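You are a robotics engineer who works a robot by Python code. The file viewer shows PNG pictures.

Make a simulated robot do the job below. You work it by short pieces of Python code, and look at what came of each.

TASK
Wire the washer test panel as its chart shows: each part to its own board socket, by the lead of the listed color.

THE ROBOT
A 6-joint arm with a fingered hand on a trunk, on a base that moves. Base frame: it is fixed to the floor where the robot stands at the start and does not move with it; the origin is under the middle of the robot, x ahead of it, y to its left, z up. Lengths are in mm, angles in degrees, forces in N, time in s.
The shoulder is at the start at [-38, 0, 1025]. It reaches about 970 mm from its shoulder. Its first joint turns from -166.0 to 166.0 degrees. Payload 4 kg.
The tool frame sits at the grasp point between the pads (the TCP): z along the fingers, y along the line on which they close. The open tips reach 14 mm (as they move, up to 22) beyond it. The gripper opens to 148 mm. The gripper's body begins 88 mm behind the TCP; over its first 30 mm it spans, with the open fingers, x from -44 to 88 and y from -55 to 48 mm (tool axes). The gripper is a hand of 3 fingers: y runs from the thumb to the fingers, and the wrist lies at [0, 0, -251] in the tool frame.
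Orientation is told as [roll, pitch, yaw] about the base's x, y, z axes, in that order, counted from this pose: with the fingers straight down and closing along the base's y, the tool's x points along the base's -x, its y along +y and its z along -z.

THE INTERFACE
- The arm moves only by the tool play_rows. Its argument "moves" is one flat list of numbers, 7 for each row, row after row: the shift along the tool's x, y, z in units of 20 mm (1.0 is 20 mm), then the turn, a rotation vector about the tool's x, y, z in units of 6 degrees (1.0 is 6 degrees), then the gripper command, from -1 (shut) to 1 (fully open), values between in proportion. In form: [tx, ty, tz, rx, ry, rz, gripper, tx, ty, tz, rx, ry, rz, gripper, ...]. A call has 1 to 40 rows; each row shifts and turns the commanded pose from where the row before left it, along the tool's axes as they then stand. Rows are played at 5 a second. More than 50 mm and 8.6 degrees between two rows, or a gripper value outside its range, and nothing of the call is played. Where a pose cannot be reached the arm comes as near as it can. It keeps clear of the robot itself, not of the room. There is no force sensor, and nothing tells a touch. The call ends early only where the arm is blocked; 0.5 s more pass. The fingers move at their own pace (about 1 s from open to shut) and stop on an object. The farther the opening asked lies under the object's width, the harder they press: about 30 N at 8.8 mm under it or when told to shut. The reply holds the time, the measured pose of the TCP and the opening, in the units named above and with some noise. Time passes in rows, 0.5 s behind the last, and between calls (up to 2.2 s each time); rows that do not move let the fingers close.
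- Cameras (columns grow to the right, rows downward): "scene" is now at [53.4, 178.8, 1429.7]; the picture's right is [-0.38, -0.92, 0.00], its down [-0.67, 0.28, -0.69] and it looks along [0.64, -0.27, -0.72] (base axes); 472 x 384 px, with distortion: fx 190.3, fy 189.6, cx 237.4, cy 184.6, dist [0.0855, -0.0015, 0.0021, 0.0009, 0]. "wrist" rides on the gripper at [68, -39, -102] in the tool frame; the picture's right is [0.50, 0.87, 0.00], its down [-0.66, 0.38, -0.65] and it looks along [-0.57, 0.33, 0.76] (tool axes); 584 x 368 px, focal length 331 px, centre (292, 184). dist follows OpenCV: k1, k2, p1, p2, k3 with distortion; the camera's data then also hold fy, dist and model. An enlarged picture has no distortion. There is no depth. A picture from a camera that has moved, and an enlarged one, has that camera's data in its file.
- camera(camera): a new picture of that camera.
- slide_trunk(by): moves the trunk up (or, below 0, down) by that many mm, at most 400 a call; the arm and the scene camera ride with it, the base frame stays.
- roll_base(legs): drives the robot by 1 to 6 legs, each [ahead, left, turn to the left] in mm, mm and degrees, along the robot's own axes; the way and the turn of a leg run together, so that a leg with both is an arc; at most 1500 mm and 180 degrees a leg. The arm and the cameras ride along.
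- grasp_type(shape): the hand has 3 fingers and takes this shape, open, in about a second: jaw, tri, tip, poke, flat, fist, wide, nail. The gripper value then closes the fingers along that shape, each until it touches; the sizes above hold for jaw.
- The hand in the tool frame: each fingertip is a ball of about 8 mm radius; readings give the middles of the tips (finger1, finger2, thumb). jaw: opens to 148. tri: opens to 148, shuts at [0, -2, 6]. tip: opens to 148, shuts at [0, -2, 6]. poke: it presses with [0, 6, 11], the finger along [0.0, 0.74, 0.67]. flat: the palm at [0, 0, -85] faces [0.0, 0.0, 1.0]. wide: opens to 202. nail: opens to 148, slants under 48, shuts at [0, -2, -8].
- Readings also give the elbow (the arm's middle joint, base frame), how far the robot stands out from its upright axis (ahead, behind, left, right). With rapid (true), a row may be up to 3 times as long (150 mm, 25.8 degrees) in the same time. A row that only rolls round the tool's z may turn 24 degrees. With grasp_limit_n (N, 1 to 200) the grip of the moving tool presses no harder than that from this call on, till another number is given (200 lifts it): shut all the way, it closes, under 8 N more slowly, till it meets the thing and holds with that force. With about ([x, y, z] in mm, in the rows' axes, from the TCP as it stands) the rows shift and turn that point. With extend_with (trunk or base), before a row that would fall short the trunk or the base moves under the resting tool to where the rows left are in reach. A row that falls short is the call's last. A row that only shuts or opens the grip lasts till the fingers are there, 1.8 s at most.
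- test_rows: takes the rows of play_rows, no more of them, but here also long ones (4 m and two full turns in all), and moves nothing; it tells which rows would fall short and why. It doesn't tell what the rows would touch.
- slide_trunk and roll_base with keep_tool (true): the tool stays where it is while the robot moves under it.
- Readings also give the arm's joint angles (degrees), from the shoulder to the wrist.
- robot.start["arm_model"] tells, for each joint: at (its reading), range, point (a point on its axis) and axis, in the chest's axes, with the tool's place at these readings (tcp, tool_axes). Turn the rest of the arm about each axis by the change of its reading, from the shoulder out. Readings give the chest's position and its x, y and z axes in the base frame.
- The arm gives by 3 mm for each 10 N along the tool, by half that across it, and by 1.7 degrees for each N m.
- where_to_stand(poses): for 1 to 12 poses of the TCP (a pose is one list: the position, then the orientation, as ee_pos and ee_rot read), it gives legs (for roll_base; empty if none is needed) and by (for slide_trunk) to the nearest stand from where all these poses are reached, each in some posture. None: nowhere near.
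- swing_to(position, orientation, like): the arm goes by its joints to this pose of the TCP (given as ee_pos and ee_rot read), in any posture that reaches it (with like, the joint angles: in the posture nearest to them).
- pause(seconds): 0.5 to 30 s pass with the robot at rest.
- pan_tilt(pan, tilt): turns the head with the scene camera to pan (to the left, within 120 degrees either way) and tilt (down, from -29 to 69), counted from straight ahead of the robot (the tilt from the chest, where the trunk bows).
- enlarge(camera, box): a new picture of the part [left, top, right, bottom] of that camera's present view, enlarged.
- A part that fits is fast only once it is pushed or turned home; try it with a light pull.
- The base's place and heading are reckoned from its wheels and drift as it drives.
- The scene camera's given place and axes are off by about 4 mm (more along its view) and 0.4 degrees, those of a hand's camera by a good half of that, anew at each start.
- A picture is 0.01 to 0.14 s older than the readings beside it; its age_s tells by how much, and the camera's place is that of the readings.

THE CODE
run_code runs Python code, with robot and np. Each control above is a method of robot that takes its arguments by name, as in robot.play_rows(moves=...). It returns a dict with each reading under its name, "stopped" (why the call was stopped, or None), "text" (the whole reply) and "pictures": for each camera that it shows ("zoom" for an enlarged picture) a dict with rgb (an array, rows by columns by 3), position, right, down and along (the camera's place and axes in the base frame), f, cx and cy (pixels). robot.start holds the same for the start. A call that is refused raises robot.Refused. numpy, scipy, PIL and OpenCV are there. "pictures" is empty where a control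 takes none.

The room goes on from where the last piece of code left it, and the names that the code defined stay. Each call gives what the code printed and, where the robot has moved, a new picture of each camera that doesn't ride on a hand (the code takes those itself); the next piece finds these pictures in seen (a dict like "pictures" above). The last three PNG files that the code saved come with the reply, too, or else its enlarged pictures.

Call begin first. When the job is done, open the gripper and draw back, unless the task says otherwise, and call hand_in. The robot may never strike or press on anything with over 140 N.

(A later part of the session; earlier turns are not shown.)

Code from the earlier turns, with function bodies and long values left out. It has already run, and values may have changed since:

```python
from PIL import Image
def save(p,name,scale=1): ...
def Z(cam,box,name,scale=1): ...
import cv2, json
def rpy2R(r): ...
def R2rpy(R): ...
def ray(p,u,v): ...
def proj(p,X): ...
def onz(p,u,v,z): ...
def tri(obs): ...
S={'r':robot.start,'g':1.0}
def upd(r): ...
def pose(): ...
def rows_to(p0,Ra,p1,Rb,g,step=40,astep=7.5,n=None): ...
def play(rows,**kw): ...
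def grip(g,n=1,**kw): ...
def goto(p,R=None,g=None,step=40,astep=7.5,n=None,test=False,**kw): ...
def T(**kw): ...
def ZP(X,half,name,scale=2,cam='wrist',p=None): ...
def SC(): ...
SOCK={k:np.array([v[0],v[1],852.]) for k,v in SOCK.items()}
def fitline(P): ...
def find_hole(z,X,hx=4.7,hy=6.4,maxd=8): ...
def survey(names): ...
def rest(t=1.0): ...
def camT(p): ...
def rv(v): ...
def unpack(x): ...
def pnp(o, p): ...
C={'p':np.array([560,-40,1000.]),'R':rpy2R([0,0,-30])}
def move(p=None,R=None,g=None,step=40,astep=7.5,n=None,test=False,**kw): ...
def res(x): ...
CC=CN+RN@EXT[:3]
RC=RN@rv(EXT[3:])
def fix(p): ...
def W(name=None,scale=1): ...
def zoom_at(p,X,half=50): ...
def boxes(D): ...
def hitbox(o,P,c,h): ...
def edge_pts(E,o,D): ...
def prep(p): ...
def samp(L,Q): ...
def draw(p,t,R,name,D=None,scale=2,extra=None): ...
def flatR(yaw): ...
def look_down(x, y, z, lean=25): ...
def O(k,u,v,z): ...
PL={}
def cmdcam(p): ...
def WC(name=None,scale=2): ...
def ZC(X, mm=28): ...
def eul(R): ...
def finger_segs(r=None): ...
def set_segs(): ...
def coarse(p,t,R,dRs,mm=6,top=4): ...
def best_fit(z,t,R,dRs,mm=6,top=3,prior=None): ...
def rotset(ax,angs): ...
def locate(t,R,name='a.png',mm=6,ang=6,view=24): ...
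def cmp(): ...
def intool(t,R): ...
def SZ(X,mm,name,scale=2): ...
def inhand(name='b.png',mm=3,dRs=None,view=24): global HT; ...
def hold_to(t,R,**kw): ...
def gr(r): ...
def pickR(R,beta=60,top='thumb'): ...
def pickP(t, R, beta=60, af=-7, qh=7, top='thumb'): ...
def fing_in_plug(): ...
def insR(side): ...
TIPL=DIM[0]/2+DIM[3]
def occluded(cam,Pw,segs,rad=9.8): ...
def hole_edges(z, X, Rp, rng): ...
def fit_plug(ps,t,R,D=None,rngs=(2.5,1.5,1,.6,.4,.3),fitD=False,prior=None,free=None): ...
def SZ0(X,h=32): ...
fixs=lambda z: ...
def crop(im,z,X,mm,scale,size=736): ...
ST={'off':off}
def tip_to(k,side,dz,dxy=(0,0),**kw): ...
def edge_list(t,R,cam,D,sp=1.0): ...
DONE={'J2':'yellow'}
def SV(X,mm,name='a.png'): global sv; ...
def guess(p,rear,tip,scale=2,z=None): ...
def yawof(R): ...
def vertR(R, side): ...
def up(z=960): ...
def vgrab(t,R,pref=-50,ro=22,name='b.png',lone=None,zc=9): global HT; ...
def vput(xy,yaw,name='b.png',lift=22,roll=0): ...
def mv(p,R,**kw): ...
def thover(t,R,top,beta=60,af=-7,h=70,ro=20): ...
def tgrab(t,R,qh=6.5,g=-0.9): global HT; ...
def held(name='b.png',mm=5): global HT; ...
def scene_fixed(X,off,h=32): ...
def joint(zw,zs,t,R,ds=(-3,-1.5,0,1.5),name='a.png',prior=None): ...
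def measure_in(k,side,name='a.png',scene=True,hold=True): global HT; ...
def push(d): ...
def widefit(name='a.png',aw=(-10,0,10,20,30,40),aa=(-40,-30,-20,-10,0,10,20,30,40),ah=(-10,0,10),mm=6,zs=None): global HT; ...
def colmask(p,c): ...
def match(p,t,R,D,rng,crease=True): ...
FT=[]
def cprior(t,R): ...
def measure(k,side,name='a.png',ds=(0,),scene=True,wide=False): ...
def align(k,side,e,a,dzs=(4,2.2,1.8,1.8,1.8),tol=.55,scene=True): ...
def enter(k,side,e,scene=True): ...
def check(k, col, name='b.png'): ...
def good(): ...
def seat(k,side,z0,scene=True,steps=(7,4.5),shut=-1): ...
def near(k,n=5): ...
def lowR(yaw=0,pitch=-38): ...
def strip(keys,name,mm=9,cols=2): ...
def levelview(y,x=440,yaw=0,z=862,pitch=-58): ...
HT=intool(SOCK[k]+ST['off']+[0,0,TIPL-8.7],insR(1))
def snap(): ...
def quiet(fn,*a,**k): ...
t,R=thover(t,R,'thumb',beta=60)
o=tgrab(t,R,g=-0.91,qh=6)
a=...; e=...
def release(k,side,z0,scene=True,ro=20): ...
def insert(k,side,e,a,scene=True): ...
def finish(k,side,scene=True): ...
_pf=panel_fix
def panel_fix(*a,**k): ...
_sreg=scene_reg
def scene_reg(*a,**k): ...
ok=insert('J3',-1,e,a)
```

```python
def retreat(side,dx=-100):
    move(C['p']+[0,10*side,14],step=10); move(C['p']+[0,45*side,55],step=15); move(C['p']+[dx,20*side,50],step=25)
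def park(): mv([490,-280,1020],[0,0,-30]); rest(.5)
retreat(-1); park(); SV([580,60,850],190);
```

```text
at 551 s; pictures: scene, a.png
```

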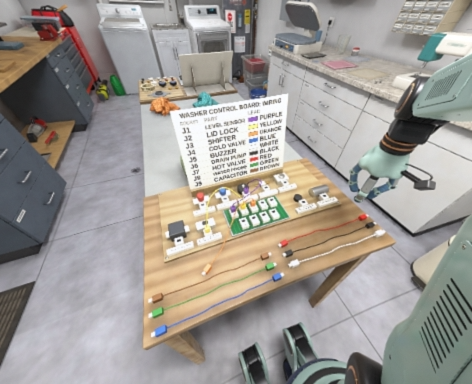

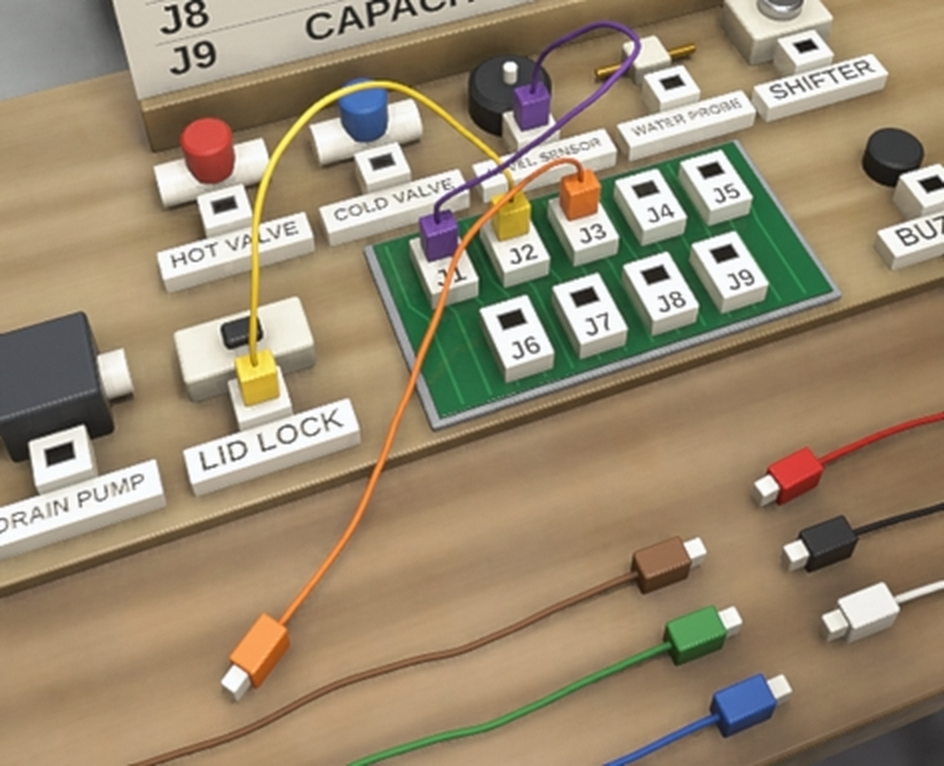

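```python
t,R=guess(sv,(284,622),(229,692)); FT.clear()
t,R=vgrab(t,R,name='c.png',pref=-60)
t,R=vput([518,160],88)
move(C['p']+[0,0,70]); mv([500,140,960],[0,0,-140])
t,R=thover(t,R,'thumb',beta=60); WC('c.png');
```

```text
[509.81 183.76 828.2 ] 125.3 36.5
plug [509.21 183.91 829.09] [  0.54  -0.35 126.15] (0.99, 100, [100])
plug [507.92 183.42 830.43] [  0.57  -0.34 126.5 ] (0.99, 88, [88])
in hand [ 3.49 -3.45  6.62] a [ 0.96 -0.28  0.01] h [ 0.01 -0.   -1.  ] (0.97, 70, [70]) [[11.0, 6.9, 4.0], [-11.8, 7.7, 4.8], [0.1, -15.3, 4.8]]
[ -0.06   0.56 142.54]
plug [517.6  160.15 829.13] [ 0.74 -0.   82.76] (1.0, 105, [105])
plug [515.11 159.54 829.92] [ 0.54  0.14 82.53] (0.96, 55, [55])
at 574 s; pictures: scene, b.png, a.png, c.png
```

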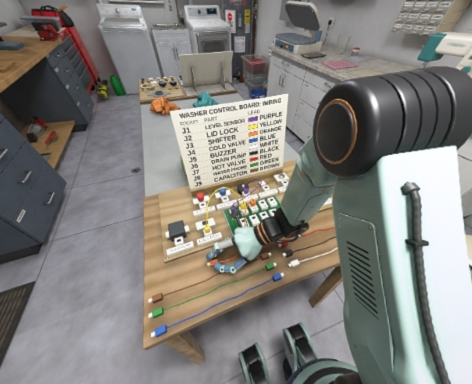

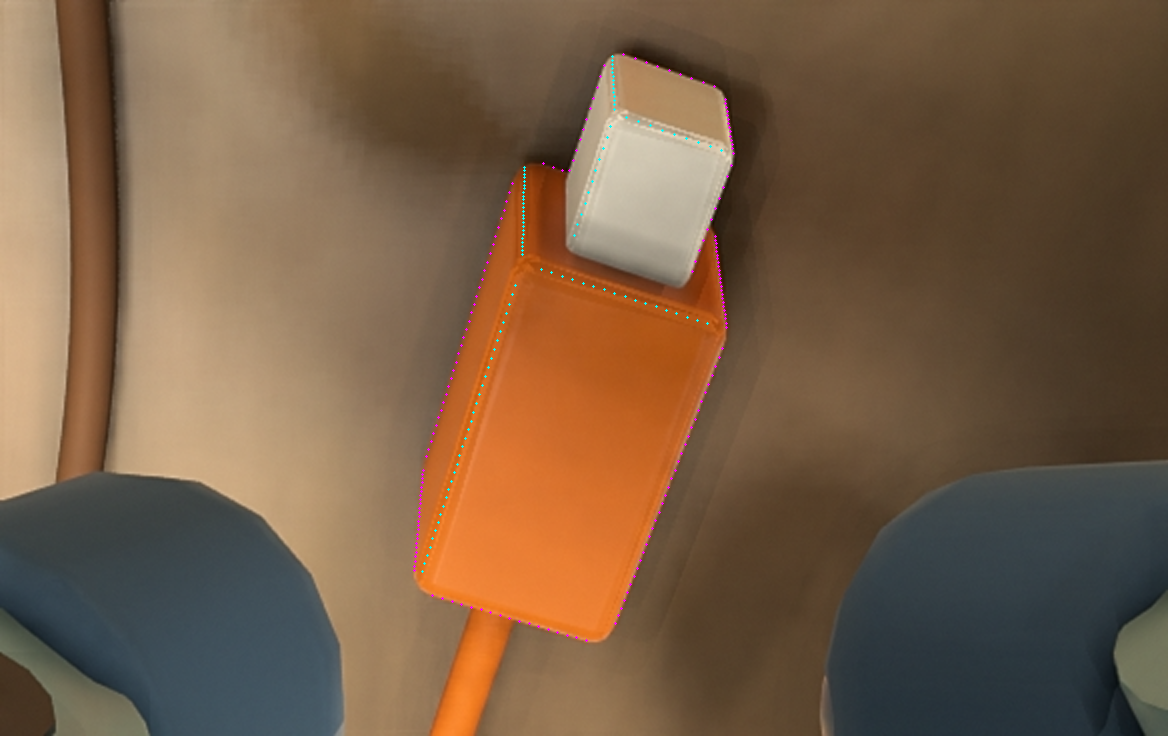

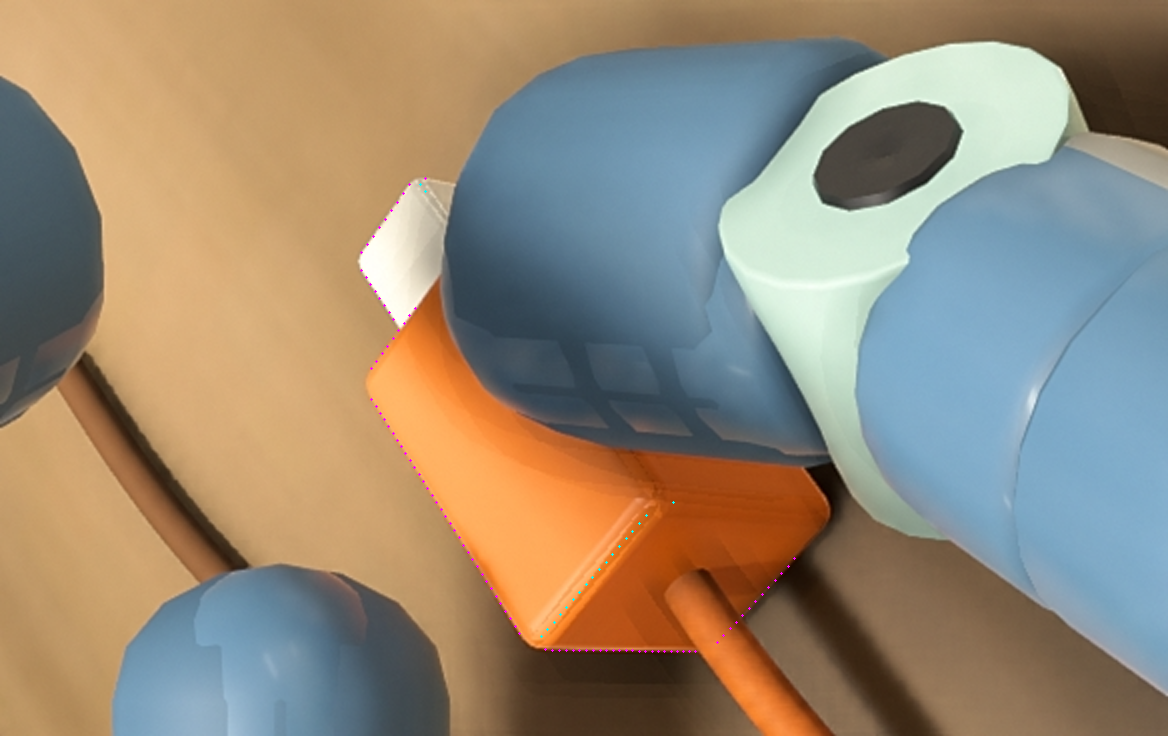

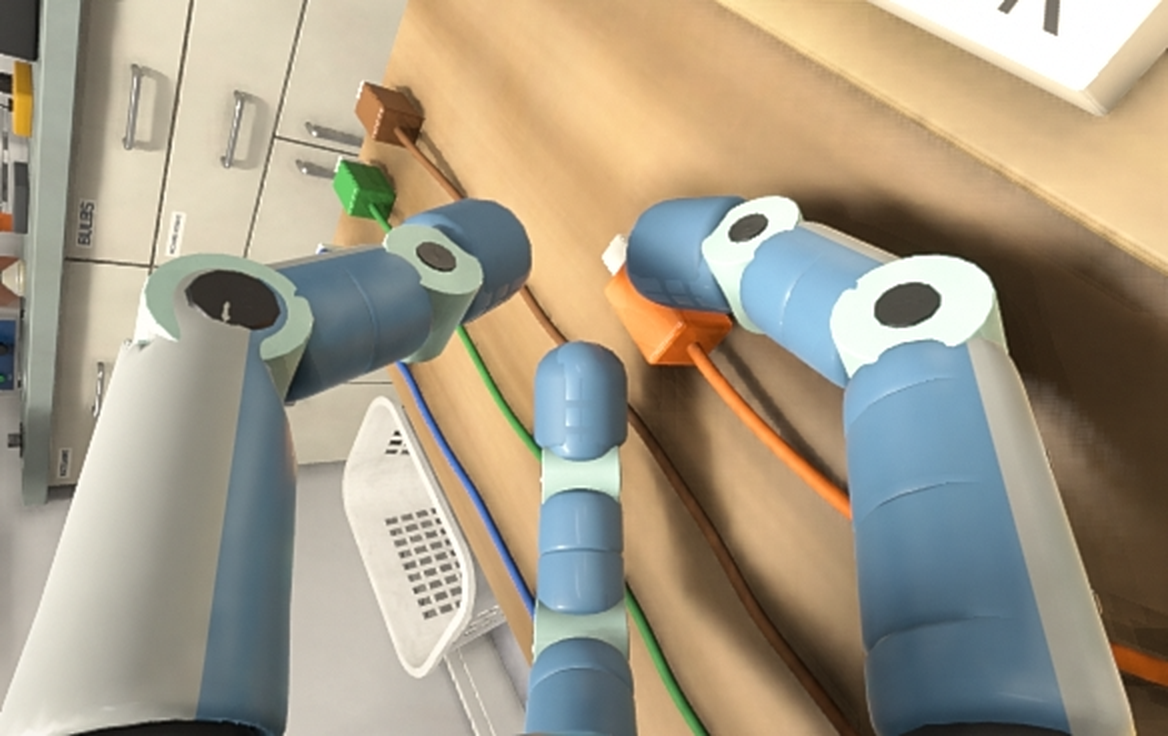

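```python
def upR(psi): 
    a=np.array([0,0,-1.]); h=np.array([np.cos(np.radians(psi)),np.sin(np.radians(psi)),0]); return np.array([a,np.cross(h,a),h]).T
def carry(pts,step=25):
    for P,R in pts:
        R=upR(R) if np.isscalar(R) else R; Rc=R@HT[1].T; mv(np.asarray(P,float)-Rc@HT[0],Rc,step=step)
o=tgrab(t,R,g=-0.91,qh=6)
if o is not None and good():
    ST['off']=np.array([-1.,-2,0.5]); FT.clear()
    carry([([515,150,885],flatR(90)),([515,110,905],110),([500,20,915],160),([510,-90,915],200),([570,-190,915],240),([680,-222,915],270)])
    tip_to('shift',-1,30,step=15); tip_to('shift',-1,9,step=12); rest(.5)
    e,a=quiet(measure,'shift',-1,wide=True); SV([680,-100,880],150,'c.png')
```

```text
plug [514.9  159.71 829.17] [ 0.57 -0.1  82.52] (0.98, 81, [81])
plug [515.09 160.93 827.3 ] [ 0.52 -0.25 82.42] (0.96, 73, [73])
open [[-8.4, -17.0, 0.6], [-8.0, 17.7, 0.5], [5.5, 0.1, 25.0]]
held [-1.02  2.98 12.45] lean 26.8 [[-6.4, -12.8, 1.5], [-7.5, 11.4, 2.5], [-1.0, -0.5, 15.1]] 9.4
Traceback (most recent call last):
  File "code90", line 10, in <module>
    carry([([515,150,885],flatR(90)),([515,110,905],110),([500,20,915],160),([510,-90,915],200),([570,-190,915],240),([680,-222,915],270)])
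    ~~~~~^^^^^^^^^^^^^^^^^^^^^^^^^^^^^^^^^^^^^^^^^^^^^^^^^^^^^^^^^^^^^^^^^^^^^^^^^^^^^^^^^^^^^^^^^^^^^^^^^^^^^^^^^^^^^^^^^^^^^^^^^^^^^^^^^^
  File "code90", line 6, in carry
    R=upR(R) if np.isscalar(R) else R; Rc=R@HT[1].T; mv(np.asarray(P,float)-Rc@HT[0],Rc,step=step)
                                                     ~~^^^^^^^^^^^^^^^^^^^^^^^^^^^^^^^^^^^^^^^^^^^
  File "code46", line 4, in mv
    if not tx.startswith('every'): raise RuntimeError(tx)
                                   ^^^^^^^^^^^^^^^^^^^^^^
RuntimeError: would fall short: row 7 (row 7: joint 3 at its end (1 is at the shoulder); short by 14.0 mm and 7.0 degrees; the last pose is in reach with the trunk moved by -50.0 mm; with extend_with the robot looks for a place from which the rows are in reach)
fingertips at the last pose, as now bent (base frame): [[503.0, 35.0, 920.0], [495.0, 13.0, 920.0], [487.0, 28.0, 915.0]]
at 583 s; pictures: scene, a.png, b.png
```

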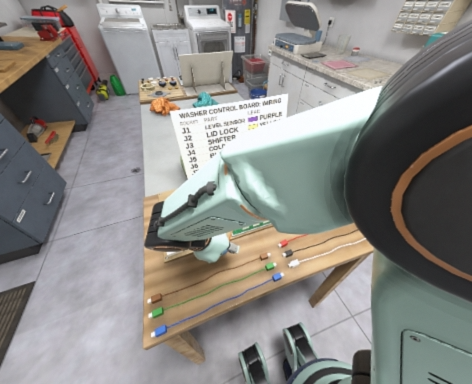

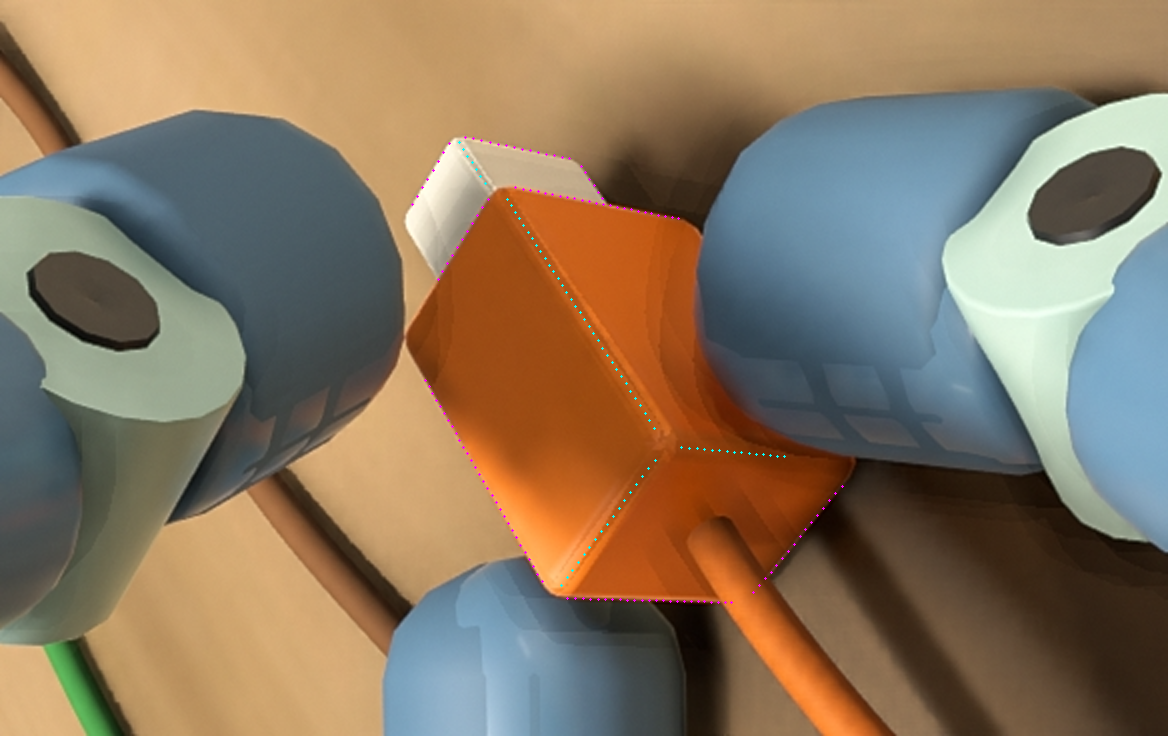

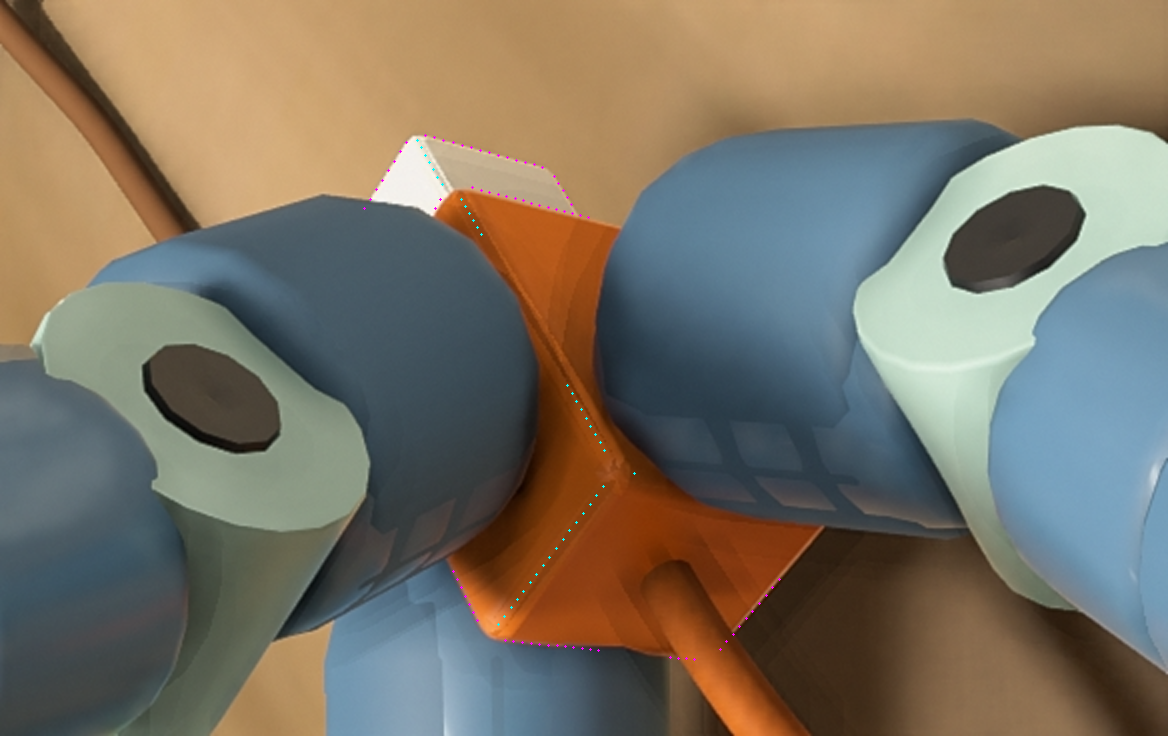

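```python
def vhR(psi): return rpy2R([0,0,psi-270])@HT[1]
carry([([510,20,915],vhR(160)),([515,-90,915],vhR(200)),([570,-190,915],vhR(240)),([680,-222,915],270)])
tip_to('shift',-1,30,step=15); tip_to('shift',-1,9,step=12); rest(.5)
e,a=quiet(measure,'shift',-1,wide=True); SV([680,-100,880],150,'c.png');
```

```text
off [-0.7 -3.1  0.9] {'shift': 35, 'J5': 56, 'J4': 56} TIP [0.08 4.35 9.39] TILT [ 5.46 -1.18  0.44] fingers [[-7.3, -12.6, 1.1], [-7.1, 11.1, 2.7], [-3.1, -0.2, 14.3]] w 10.1
   q (0.41, 52, [28, 24])
at 593 s; pictures: scene, a.png, c.png
```

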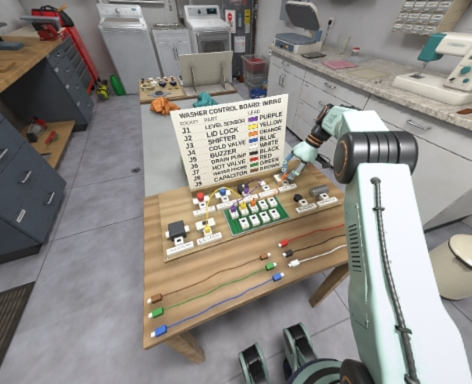

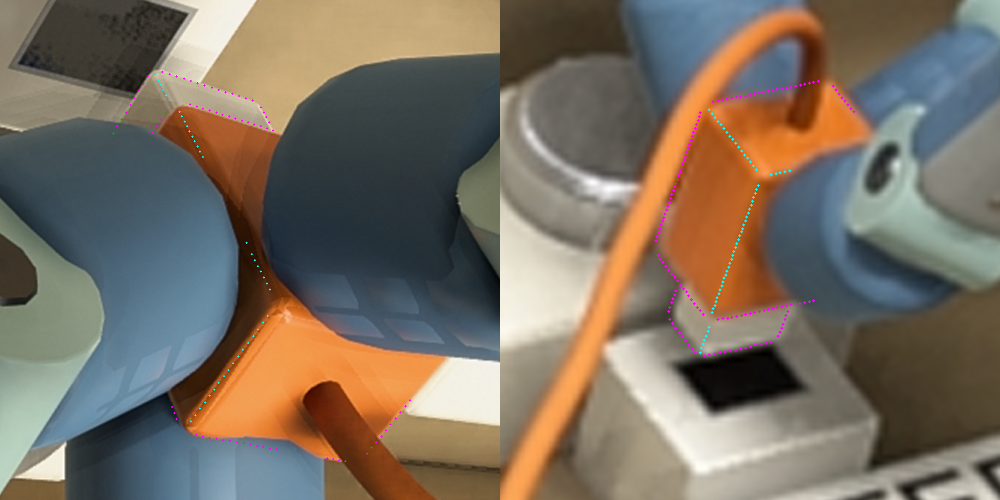

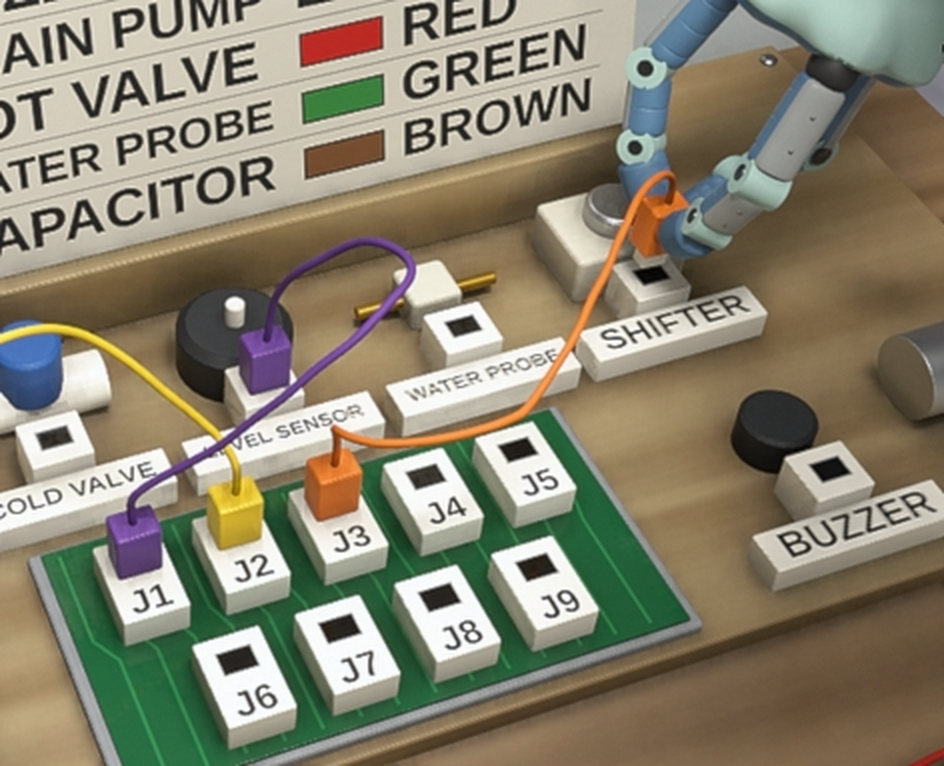

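```python
release.__defaults__=(True,18.5)
align.__defaults__=((4,2.2,1.8,1.8,1.8),.68,True)
ok=insert('shift',-1,e,a); print(ok)
```

```text
off [-0.7 -2.8  0.5] {'shift': 29, 'J5': 56, 'J4': 56} TIP [-0.31 -0.37  4.7 ] TILT [ 0.62 -0.35 -1.17] fingers [[-7.0, -12.1, 0.9], [-6.7, 11.7, 2.1], [-2.9, 0.6, 13.9]] w 9.6
   q (0.55, 68, [24, 44])
  off [-1.2 -2.9  1.1] {'shift': 27, 'J5': 56, 'J4': 56} TIP [ 0.31 -0.15  1.6 ] TILT [ 0.9  -0.29 -0.43] fingers [[-7.1, -12.1, 0.6], [-6.8, 11.7, 2.0], [-3.4, 0.4, 15.2]] w 9.6
   q (0.54, 68, [24, 44])
  off [-1.4 -2.5  0.6] {'J5': 56, 'J4': 56} IN [ 0.23 -0.11 -3.36] TILT [ 1.61 -0.25 -0.2 ] (0.72, 65, [19, 46]) [[-5.9, -11.4, 1.2], [-5.7, 11.8, 2.0], [-2.4, -0.8, 13.9]]
  off [-1.7 -2.8 -2. ] {'J5': 56, 'J4': 56} IN [-0.11  0.06 -5.94] TILT [ 0.35  1.23 -0.98] (0.56, 49, [18, 31]) [[-5.2, -10.9, 1.3], [-5.1, 11.8, 2.4], [-3.6, -0.0, 13.0]]
  off [-1.5 -3.  -2.2] {'J5': 56, 'J4': 56} IN [  0.02   0.04 -10.25] TILT [-0.2   0.42 -0.35] (0.54, 31, [9, 22]) [[-5.4, -10.9, 1.2], [-4.0, 10.8, 3.3], [-3.4, -0.2, 13.0]]
  off [-1.4 -3.2 -3.6] {'J5': 56, 'J4': 56} IN [  0.02   0.05 -10.68] TILT [ 0.04  0.24 -0.44] (0.6, 34, [10, 24]) [[-5.3, -11.0, 1.0], [-4.3, 12.3, 3.0], [-3.4, -0.2, 12.7]]
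arm give 4.7
  off [-0.8 -3.2  1. ] {'J5': 56, 'J4': 56} IN [ -0.09   0.09 -10.06] TILT [-0.92 -0.86 -0.62] (0.74, 53, [27, 26]) [[-4.7, -14.8, 0.1], [-4.7, 13.8, 1.0], [1.1, 0.4, 18.0]]
True
at 605 s; pictures: scene, b.png, a.png, c.png
```

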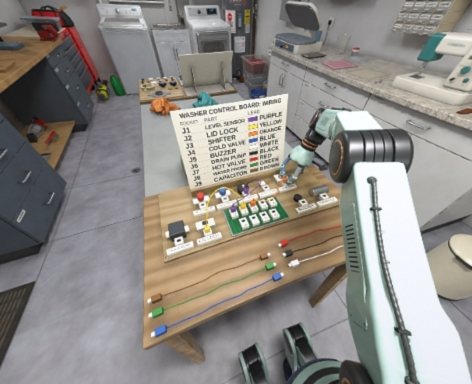

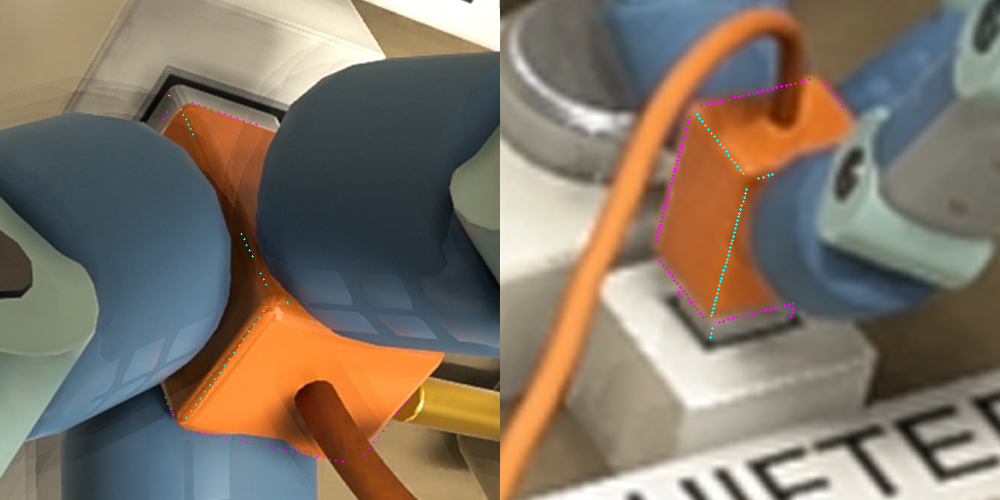

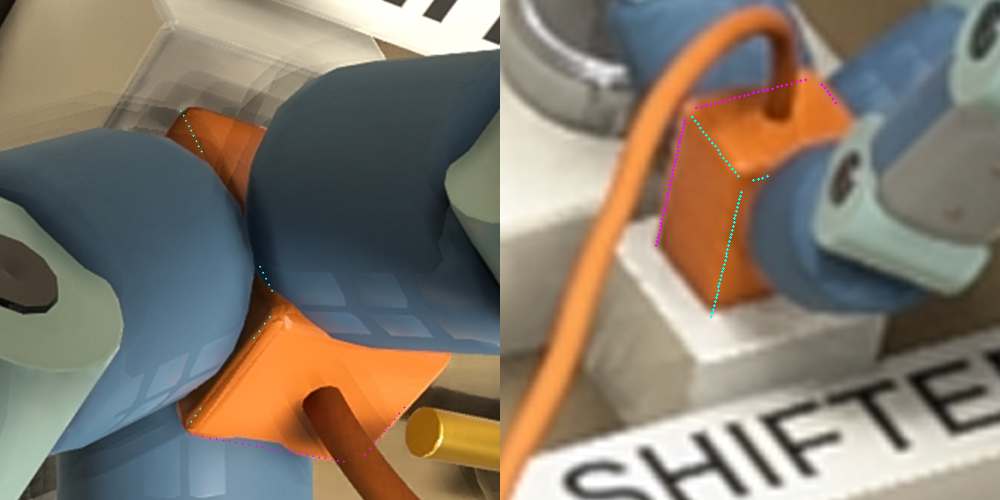

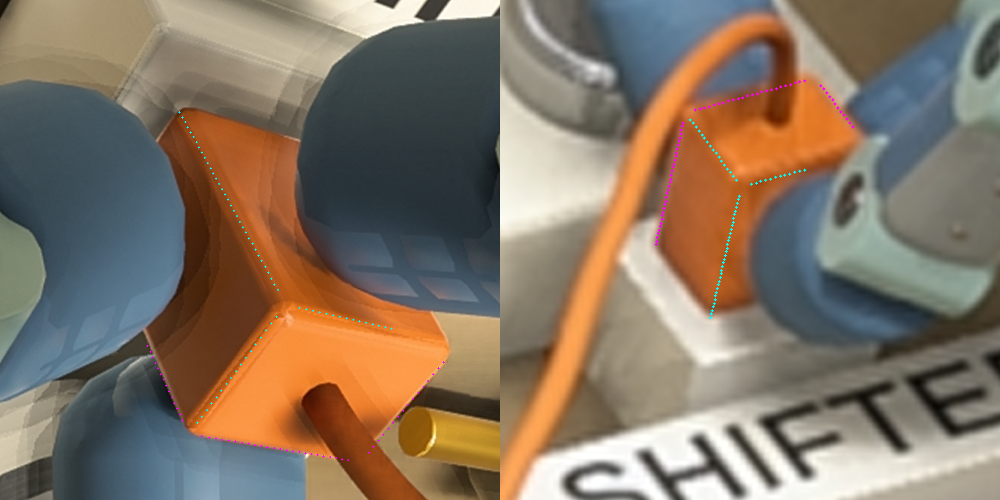

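```python
def checkall(keys=None,name='b.png'):
    ims=[cv2.resize(check(k,DONE[k]),(300,300)) for k in (keys or DONE)]
    while len(ims)%min(len(ims),4): ims.append(ims[0]*0)
    n=min(len(ims),4); Image.fromarray(np.vstack([np.hstack(ims[i:i+n]) for i in range(0,len(ims),n)])).save(name)
grip(gr(20.5)); retreat(-1,-140); park()
checkall(['J3','shift','J1','level']); SV([580,-10,850],230);
```

```text
J3 depth [ 0.04 -0.   -9.39] [-0.37 -0.21 -0.06] (0.81, 71, [71])
shift depth [  0.01   0.01 -10.  ] [-0.42  0.32  0.03] (0.62, 40, [40])
J1 depth [ 0.04  0.01 -9.21] [-0.49 -0.25 -0.11] (0.58, 51, [51])
level depth [ 0.02  0.01 -9.05] [-0.29 -0.03 -0.1 ] (0.77, 68, [68])
at 612 s; pictures: scene, b.png, a.png
```

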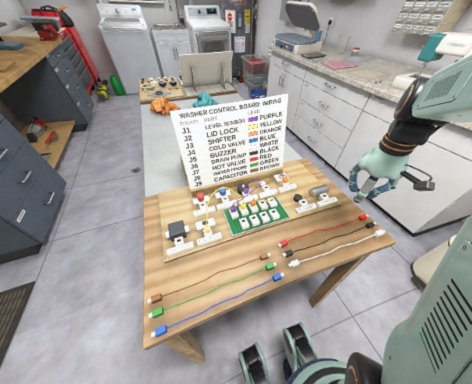

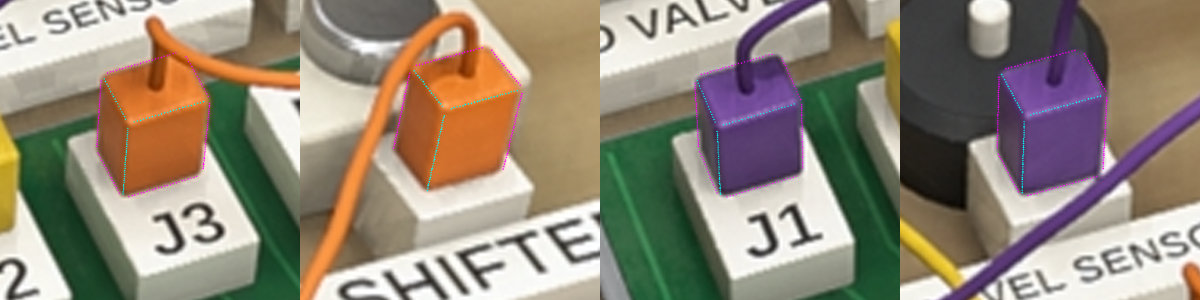

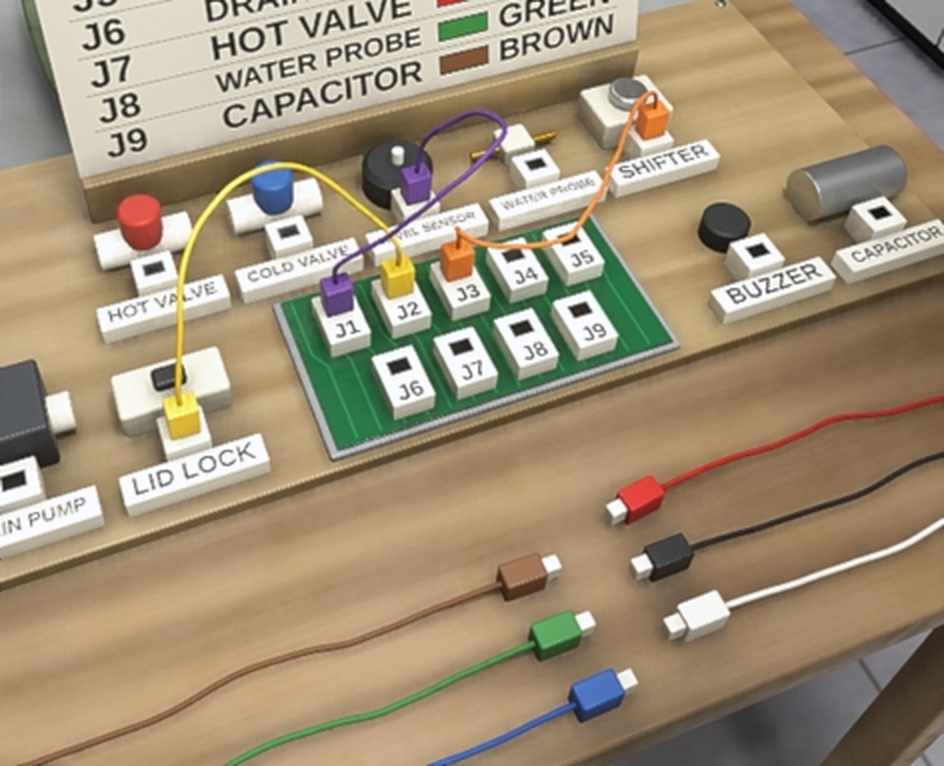

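```python
ST['col']='blue'; FT.clear()
mv([450,-60,960],[0,0,-40])
t,R=vgrab(*PL['blueI'],lone=1,ro=21,name='c.png')
move(C['p']+[0,0,20],step=10)
hold_to([420,40,940],flatR(-90),step=25); hold_to([425,130,1080],flatR(-90),step=25); hold_to([440,170,1165],flatR(-90),step=20); rest(2)
print(S['r']['gripper_width']); save(SC(),'a.png',2); WC('b.png');
```

```text
plug [413.44  -3.28 829.65] [ -0.65  -0.71 -89.24] (1.0, 93, [93])
plug [413.31  -5.79 829.57] [ -0.11  -0.01 -87.22] (0.0, 0, [0])
Traceback (most recent call last):
  File "code94", line 4, in <module>
    t,R=vgrab(*PL['blueI'],lone=1,ro=21,name='c.png')
        ~~~~~^^^^^^^^^^^^^^^^^^^^^^^^^^^^^^^^^^^^^^^^
  File "code45", line 16, in vgrab
    t,R=inhand(name,dRs=rotset([0,0,1],[-15,-10,-5,0,5,10,15]),mm=4); print(eul(R)); return t,R
        ~~~~~~^^^^^^^^^^^^^^^^^^^^^^^^^^^^^^^^^^^^^^^^^^^^^^^^^^^^^^
  File "code27", line 13, in inhand
    t,R,q=best_fit(z,t,R,dRs or [np.eye(3)],mm)
          ~~~~~~~~^^^^^^^^^^^^^^^^^^^^^^^^^^^^^
  File "code25", line 41, in best_fit
    res.sort(key=lambda a:-a[0]); return res[0][1:]
                                         ~~~^^^
IndexError: list index out of range
at 620 s; pictures: scene, c.png
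```

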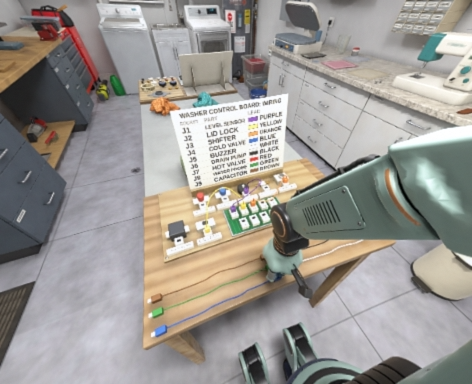

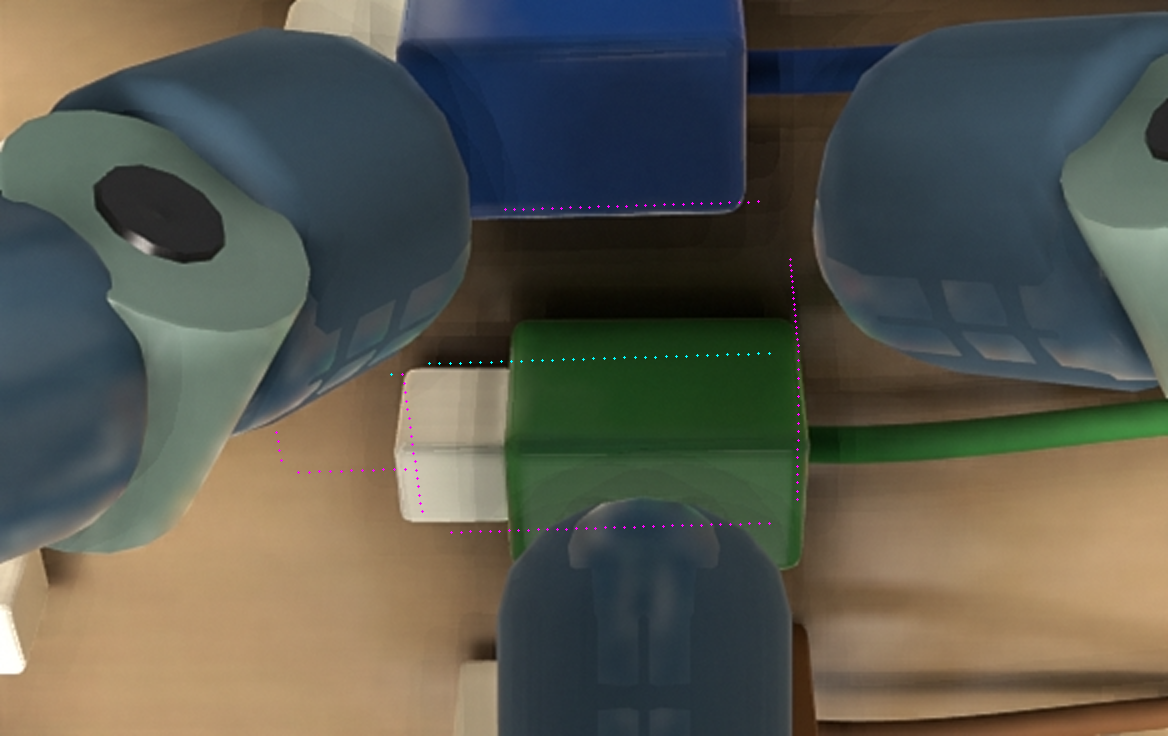

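```python
r=rest(.5); print(r['text']); print(C['p'],R2rpy(C['R'])); cmp()
r=play([[0,0,0,0,0,0,gr(21)]]); print(r['text'][:400])
```

```text
time_s: 620.4
ee_pos: [419.8, 4.3, 865.3]
ee_rot: [0.3, 0.3, -30.0]
gripper_width: 0.0
shape: tri
fingertips: [[6.5, 3.9, 6.5], [-7.1, 4.1, 6.2], [-0.6, -7.5, 5.7]]
joint angles: [-0.5, -7.4, 0.0, 146.6, 0.7, 30.1, -60.4]
elbow: [216.2, -1.2, 1394.7]
trunk travel left (down, up): [-175.0, 142.0]
robot x, y, heading: [196.8, 0.4, -0.0]
stands out: [279.0, 313.0, 356.0, 260.0]
chest position: [125.1, 1.4, 1030.0]
chest axes: [[0.9823, -0.0015, -0.1875], [0.0016, 1.0, 0.0], [0.1875, -0.0003, 0.9823]]
head pan, tilt: [-20.0, 45.1]
[410.44  -3.32 838.65] [  0.     0.   -29.24]
cam-cmd [10.    6.06 26.36] [ 0.41  0.14 -0.6 ] ee-cmd [ 9.36  7.62 26.65]
time_s: 621.4
ee_pos: [419.8, 4.3, 865.3]
ee_rot: [0.3, 0.3, -30.0]
gripper_width: 26.3
shape: tri
fingertips: [[17.4, 9.7, 6.4], [-18.4, 10.3, 5.9], [-0.4, -21.2, 7.0]]
joint angles: [-0.5, -7.4, 0.0, 146.6, 0.7, 30.1, -60.4]
elbow: [216.2, -1.2, 1394.7]
joints allow a turn about the tool's z of: [230.0, -110.0]
trunk travel left (down, up): [-175.0, 142.0]
robot x, y, heading: [196.8, 0.4, -0.0]
at 621 s; pictures: scene
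```

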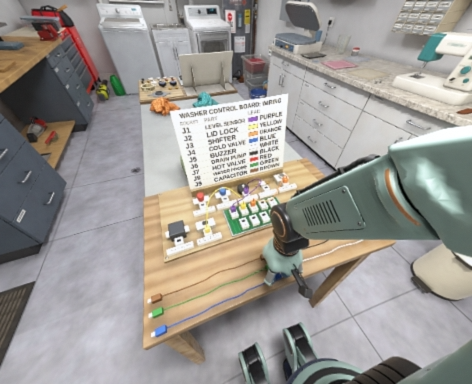

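```python
def resync():
    p=W(); R=np.array([p['right'],p['down'],p['along']]).T@RC.T; C['R']=R; C['p']=.5*(p['position']-R@CC+pose()[0])
_move=move
def move(p=None,R=None,g=None,test=False,**kw):
    r=_move(p,R,g,test=test,**kw)
    if not test:
        d=np.linalg.norm(pose()[0]-C['p'])
        if d>13 or r.get('stopped') or 'fell short' in r['text'] or 'short by' in r['text']:
            tx=r['text']; resync(); raise RuntimeError('short %.1f\n%s'%(d,tx))
    return r
resync(); _move(C['p']+[30,0,30]); rest(.5); cmp()
```

```text
cam-cmd [ 0.49  0.07 -1.57] [0.06 0.02 0.11] ee-cmd [ 0.18 -0.02 -0.16]
at 623 s; pictures: scene
```

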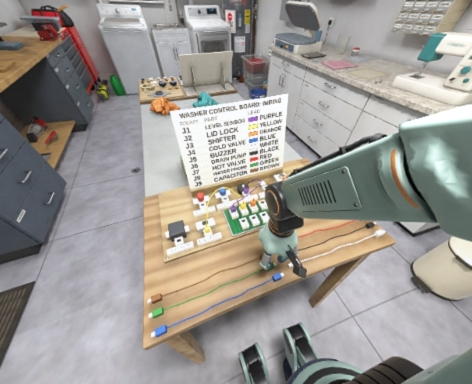

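```python
def vgrab(t,R,pref=-50,ro=22,name='b.png',lone=None,zc=9,lean=0):
    global HT
    y=yawof(R); opts=[]; L=rv([0,np.radians(lean),0])
    for s in ((1,-1) if lone is None else (lone,)):
        for k in range(-5,6): opts.append((abs(y+90*s+90+120*k-pref),y+90*s+90+120*k,s))
    _,th,s=min(opts); Rt=L@rpy2R([0,0,th])
    mv([t[0],t[1],max(C['p'][2],900)],Rt,g=gr(ro+4)); mv([t[0],t[1],t[2]+45],Rt,step=25); rest(.5)
    t,R=locate(t,R,name,mm=8,ang=9)
    th+=(yawof(R)-y+180)%360-180; Rt=L@rpy2R([0,0,th]); w=np.cross([0,0,1],R[:,0]); P=t-3*s*w+[0,0,zc-5.5]-5.5*Rt[:,2]
    mv([P[0],P[1],C['p'][2]-10],Rt,g=gr(ro)); mv(P,Rt,step=10); rest(.5)
    t,R=locate(t,R,name,mm=3,ang=3); HT=intool(t,R)
    grip(-1,grasp_limit_n=6); rest(.5)
    t,R=inhand(name,dRs=rotset([0,0,1],[-15,-10,-5,0,5,10,15]),mm=4); print(eul(R)); return t,R
t,R=vgrab(np.array([415.5,1,829]),flatR(-90),lone=1,ro=21,name='c.png',lean=7)
move(C['p']+[3,0,20],step=10)
carry([([425,40,940],flatR(-90)),([430,130,1080],flatR(-90)),([445,170,1165],flatR(-90))]); rest(2)
print(S['r']['gripper_width']); save(SC(),'a.png',2); WC('b.png');
```

```text
plug [415.21   1.2  829.44] [ -0.49   0.02 -89.11] (0.83, 80, [80])
plug [414.61   0.35 826.86] [ -3.15   0.38 -86.8 ] (0.98, 64, [64])
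in hand [-5.07 -2.79  9.47] a [-0.61 -0.76 -0.22] h [ 0.2   0.12 -0.97] (0.4, 12, [12]) [[10.6, 4.4, 3.9], [-10.2, 6.3, 3.1], [0.1, -13.1, 5.1]]
[ -2.54 -11.28 -79.08]
8.0
at 640 s; pictures: scene, c.png, a.png, b.png
```

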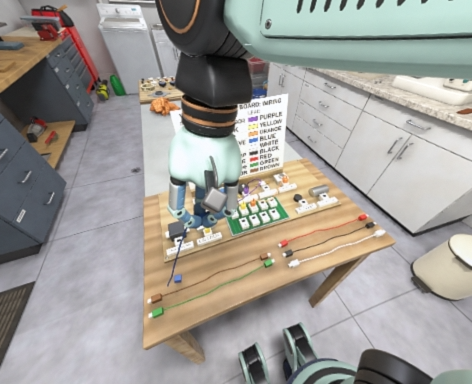

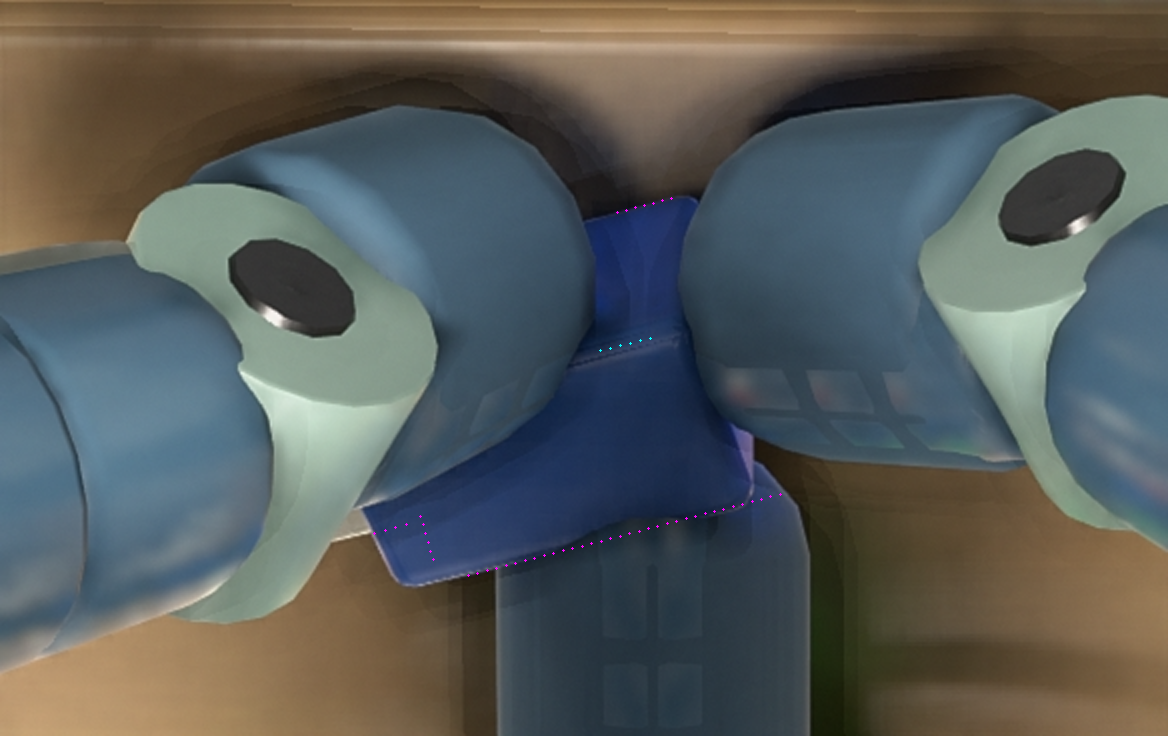

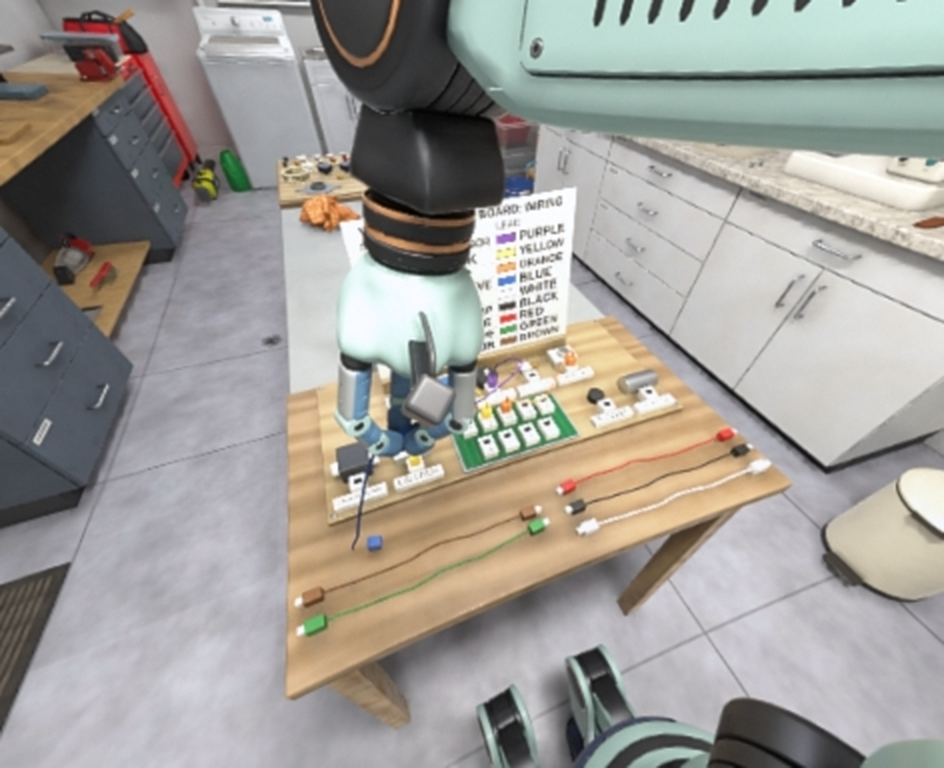

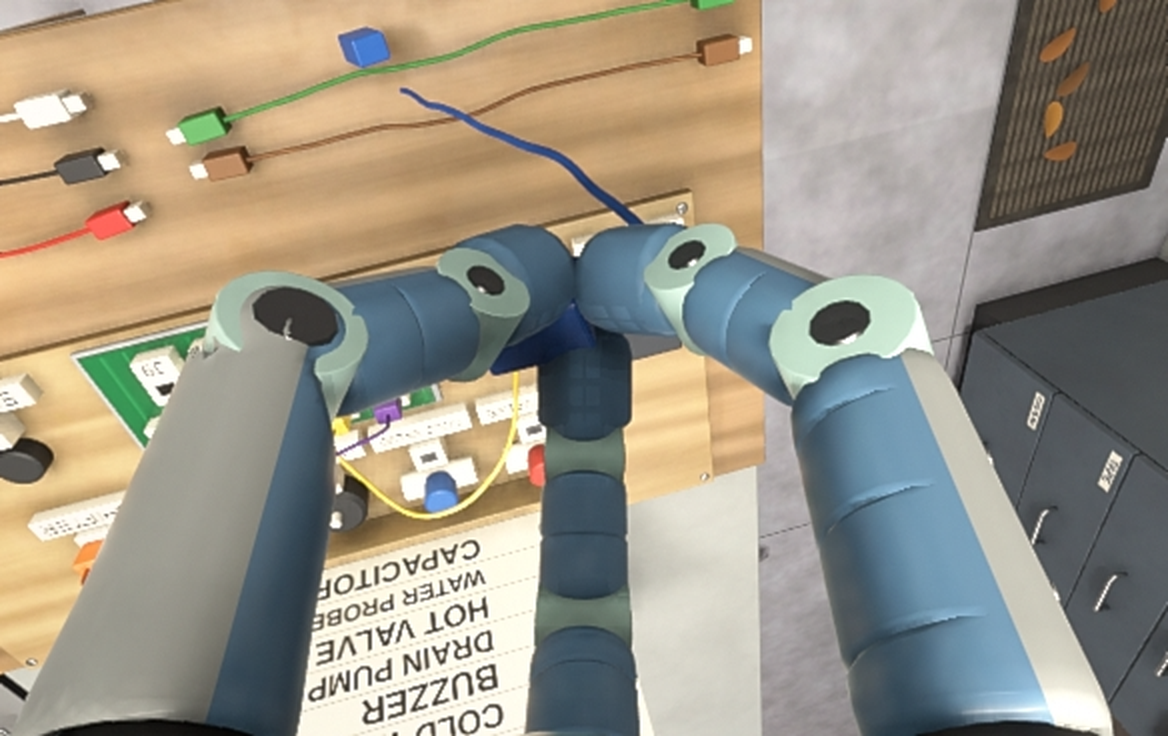

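```python
ims=[]
for i in range(4):
    rest(3); ims.append(SZ([445,200,900],90,None or 'x.png',1)['rgb'])
Image.fromarray(np.vstack([np.hstack(ims[:2]),np.hstack(ims[2:])])).save('a.png'); WC('b.png');
```

```text
at 661 s; pictures: scene, x.png, a.png, b.png
```

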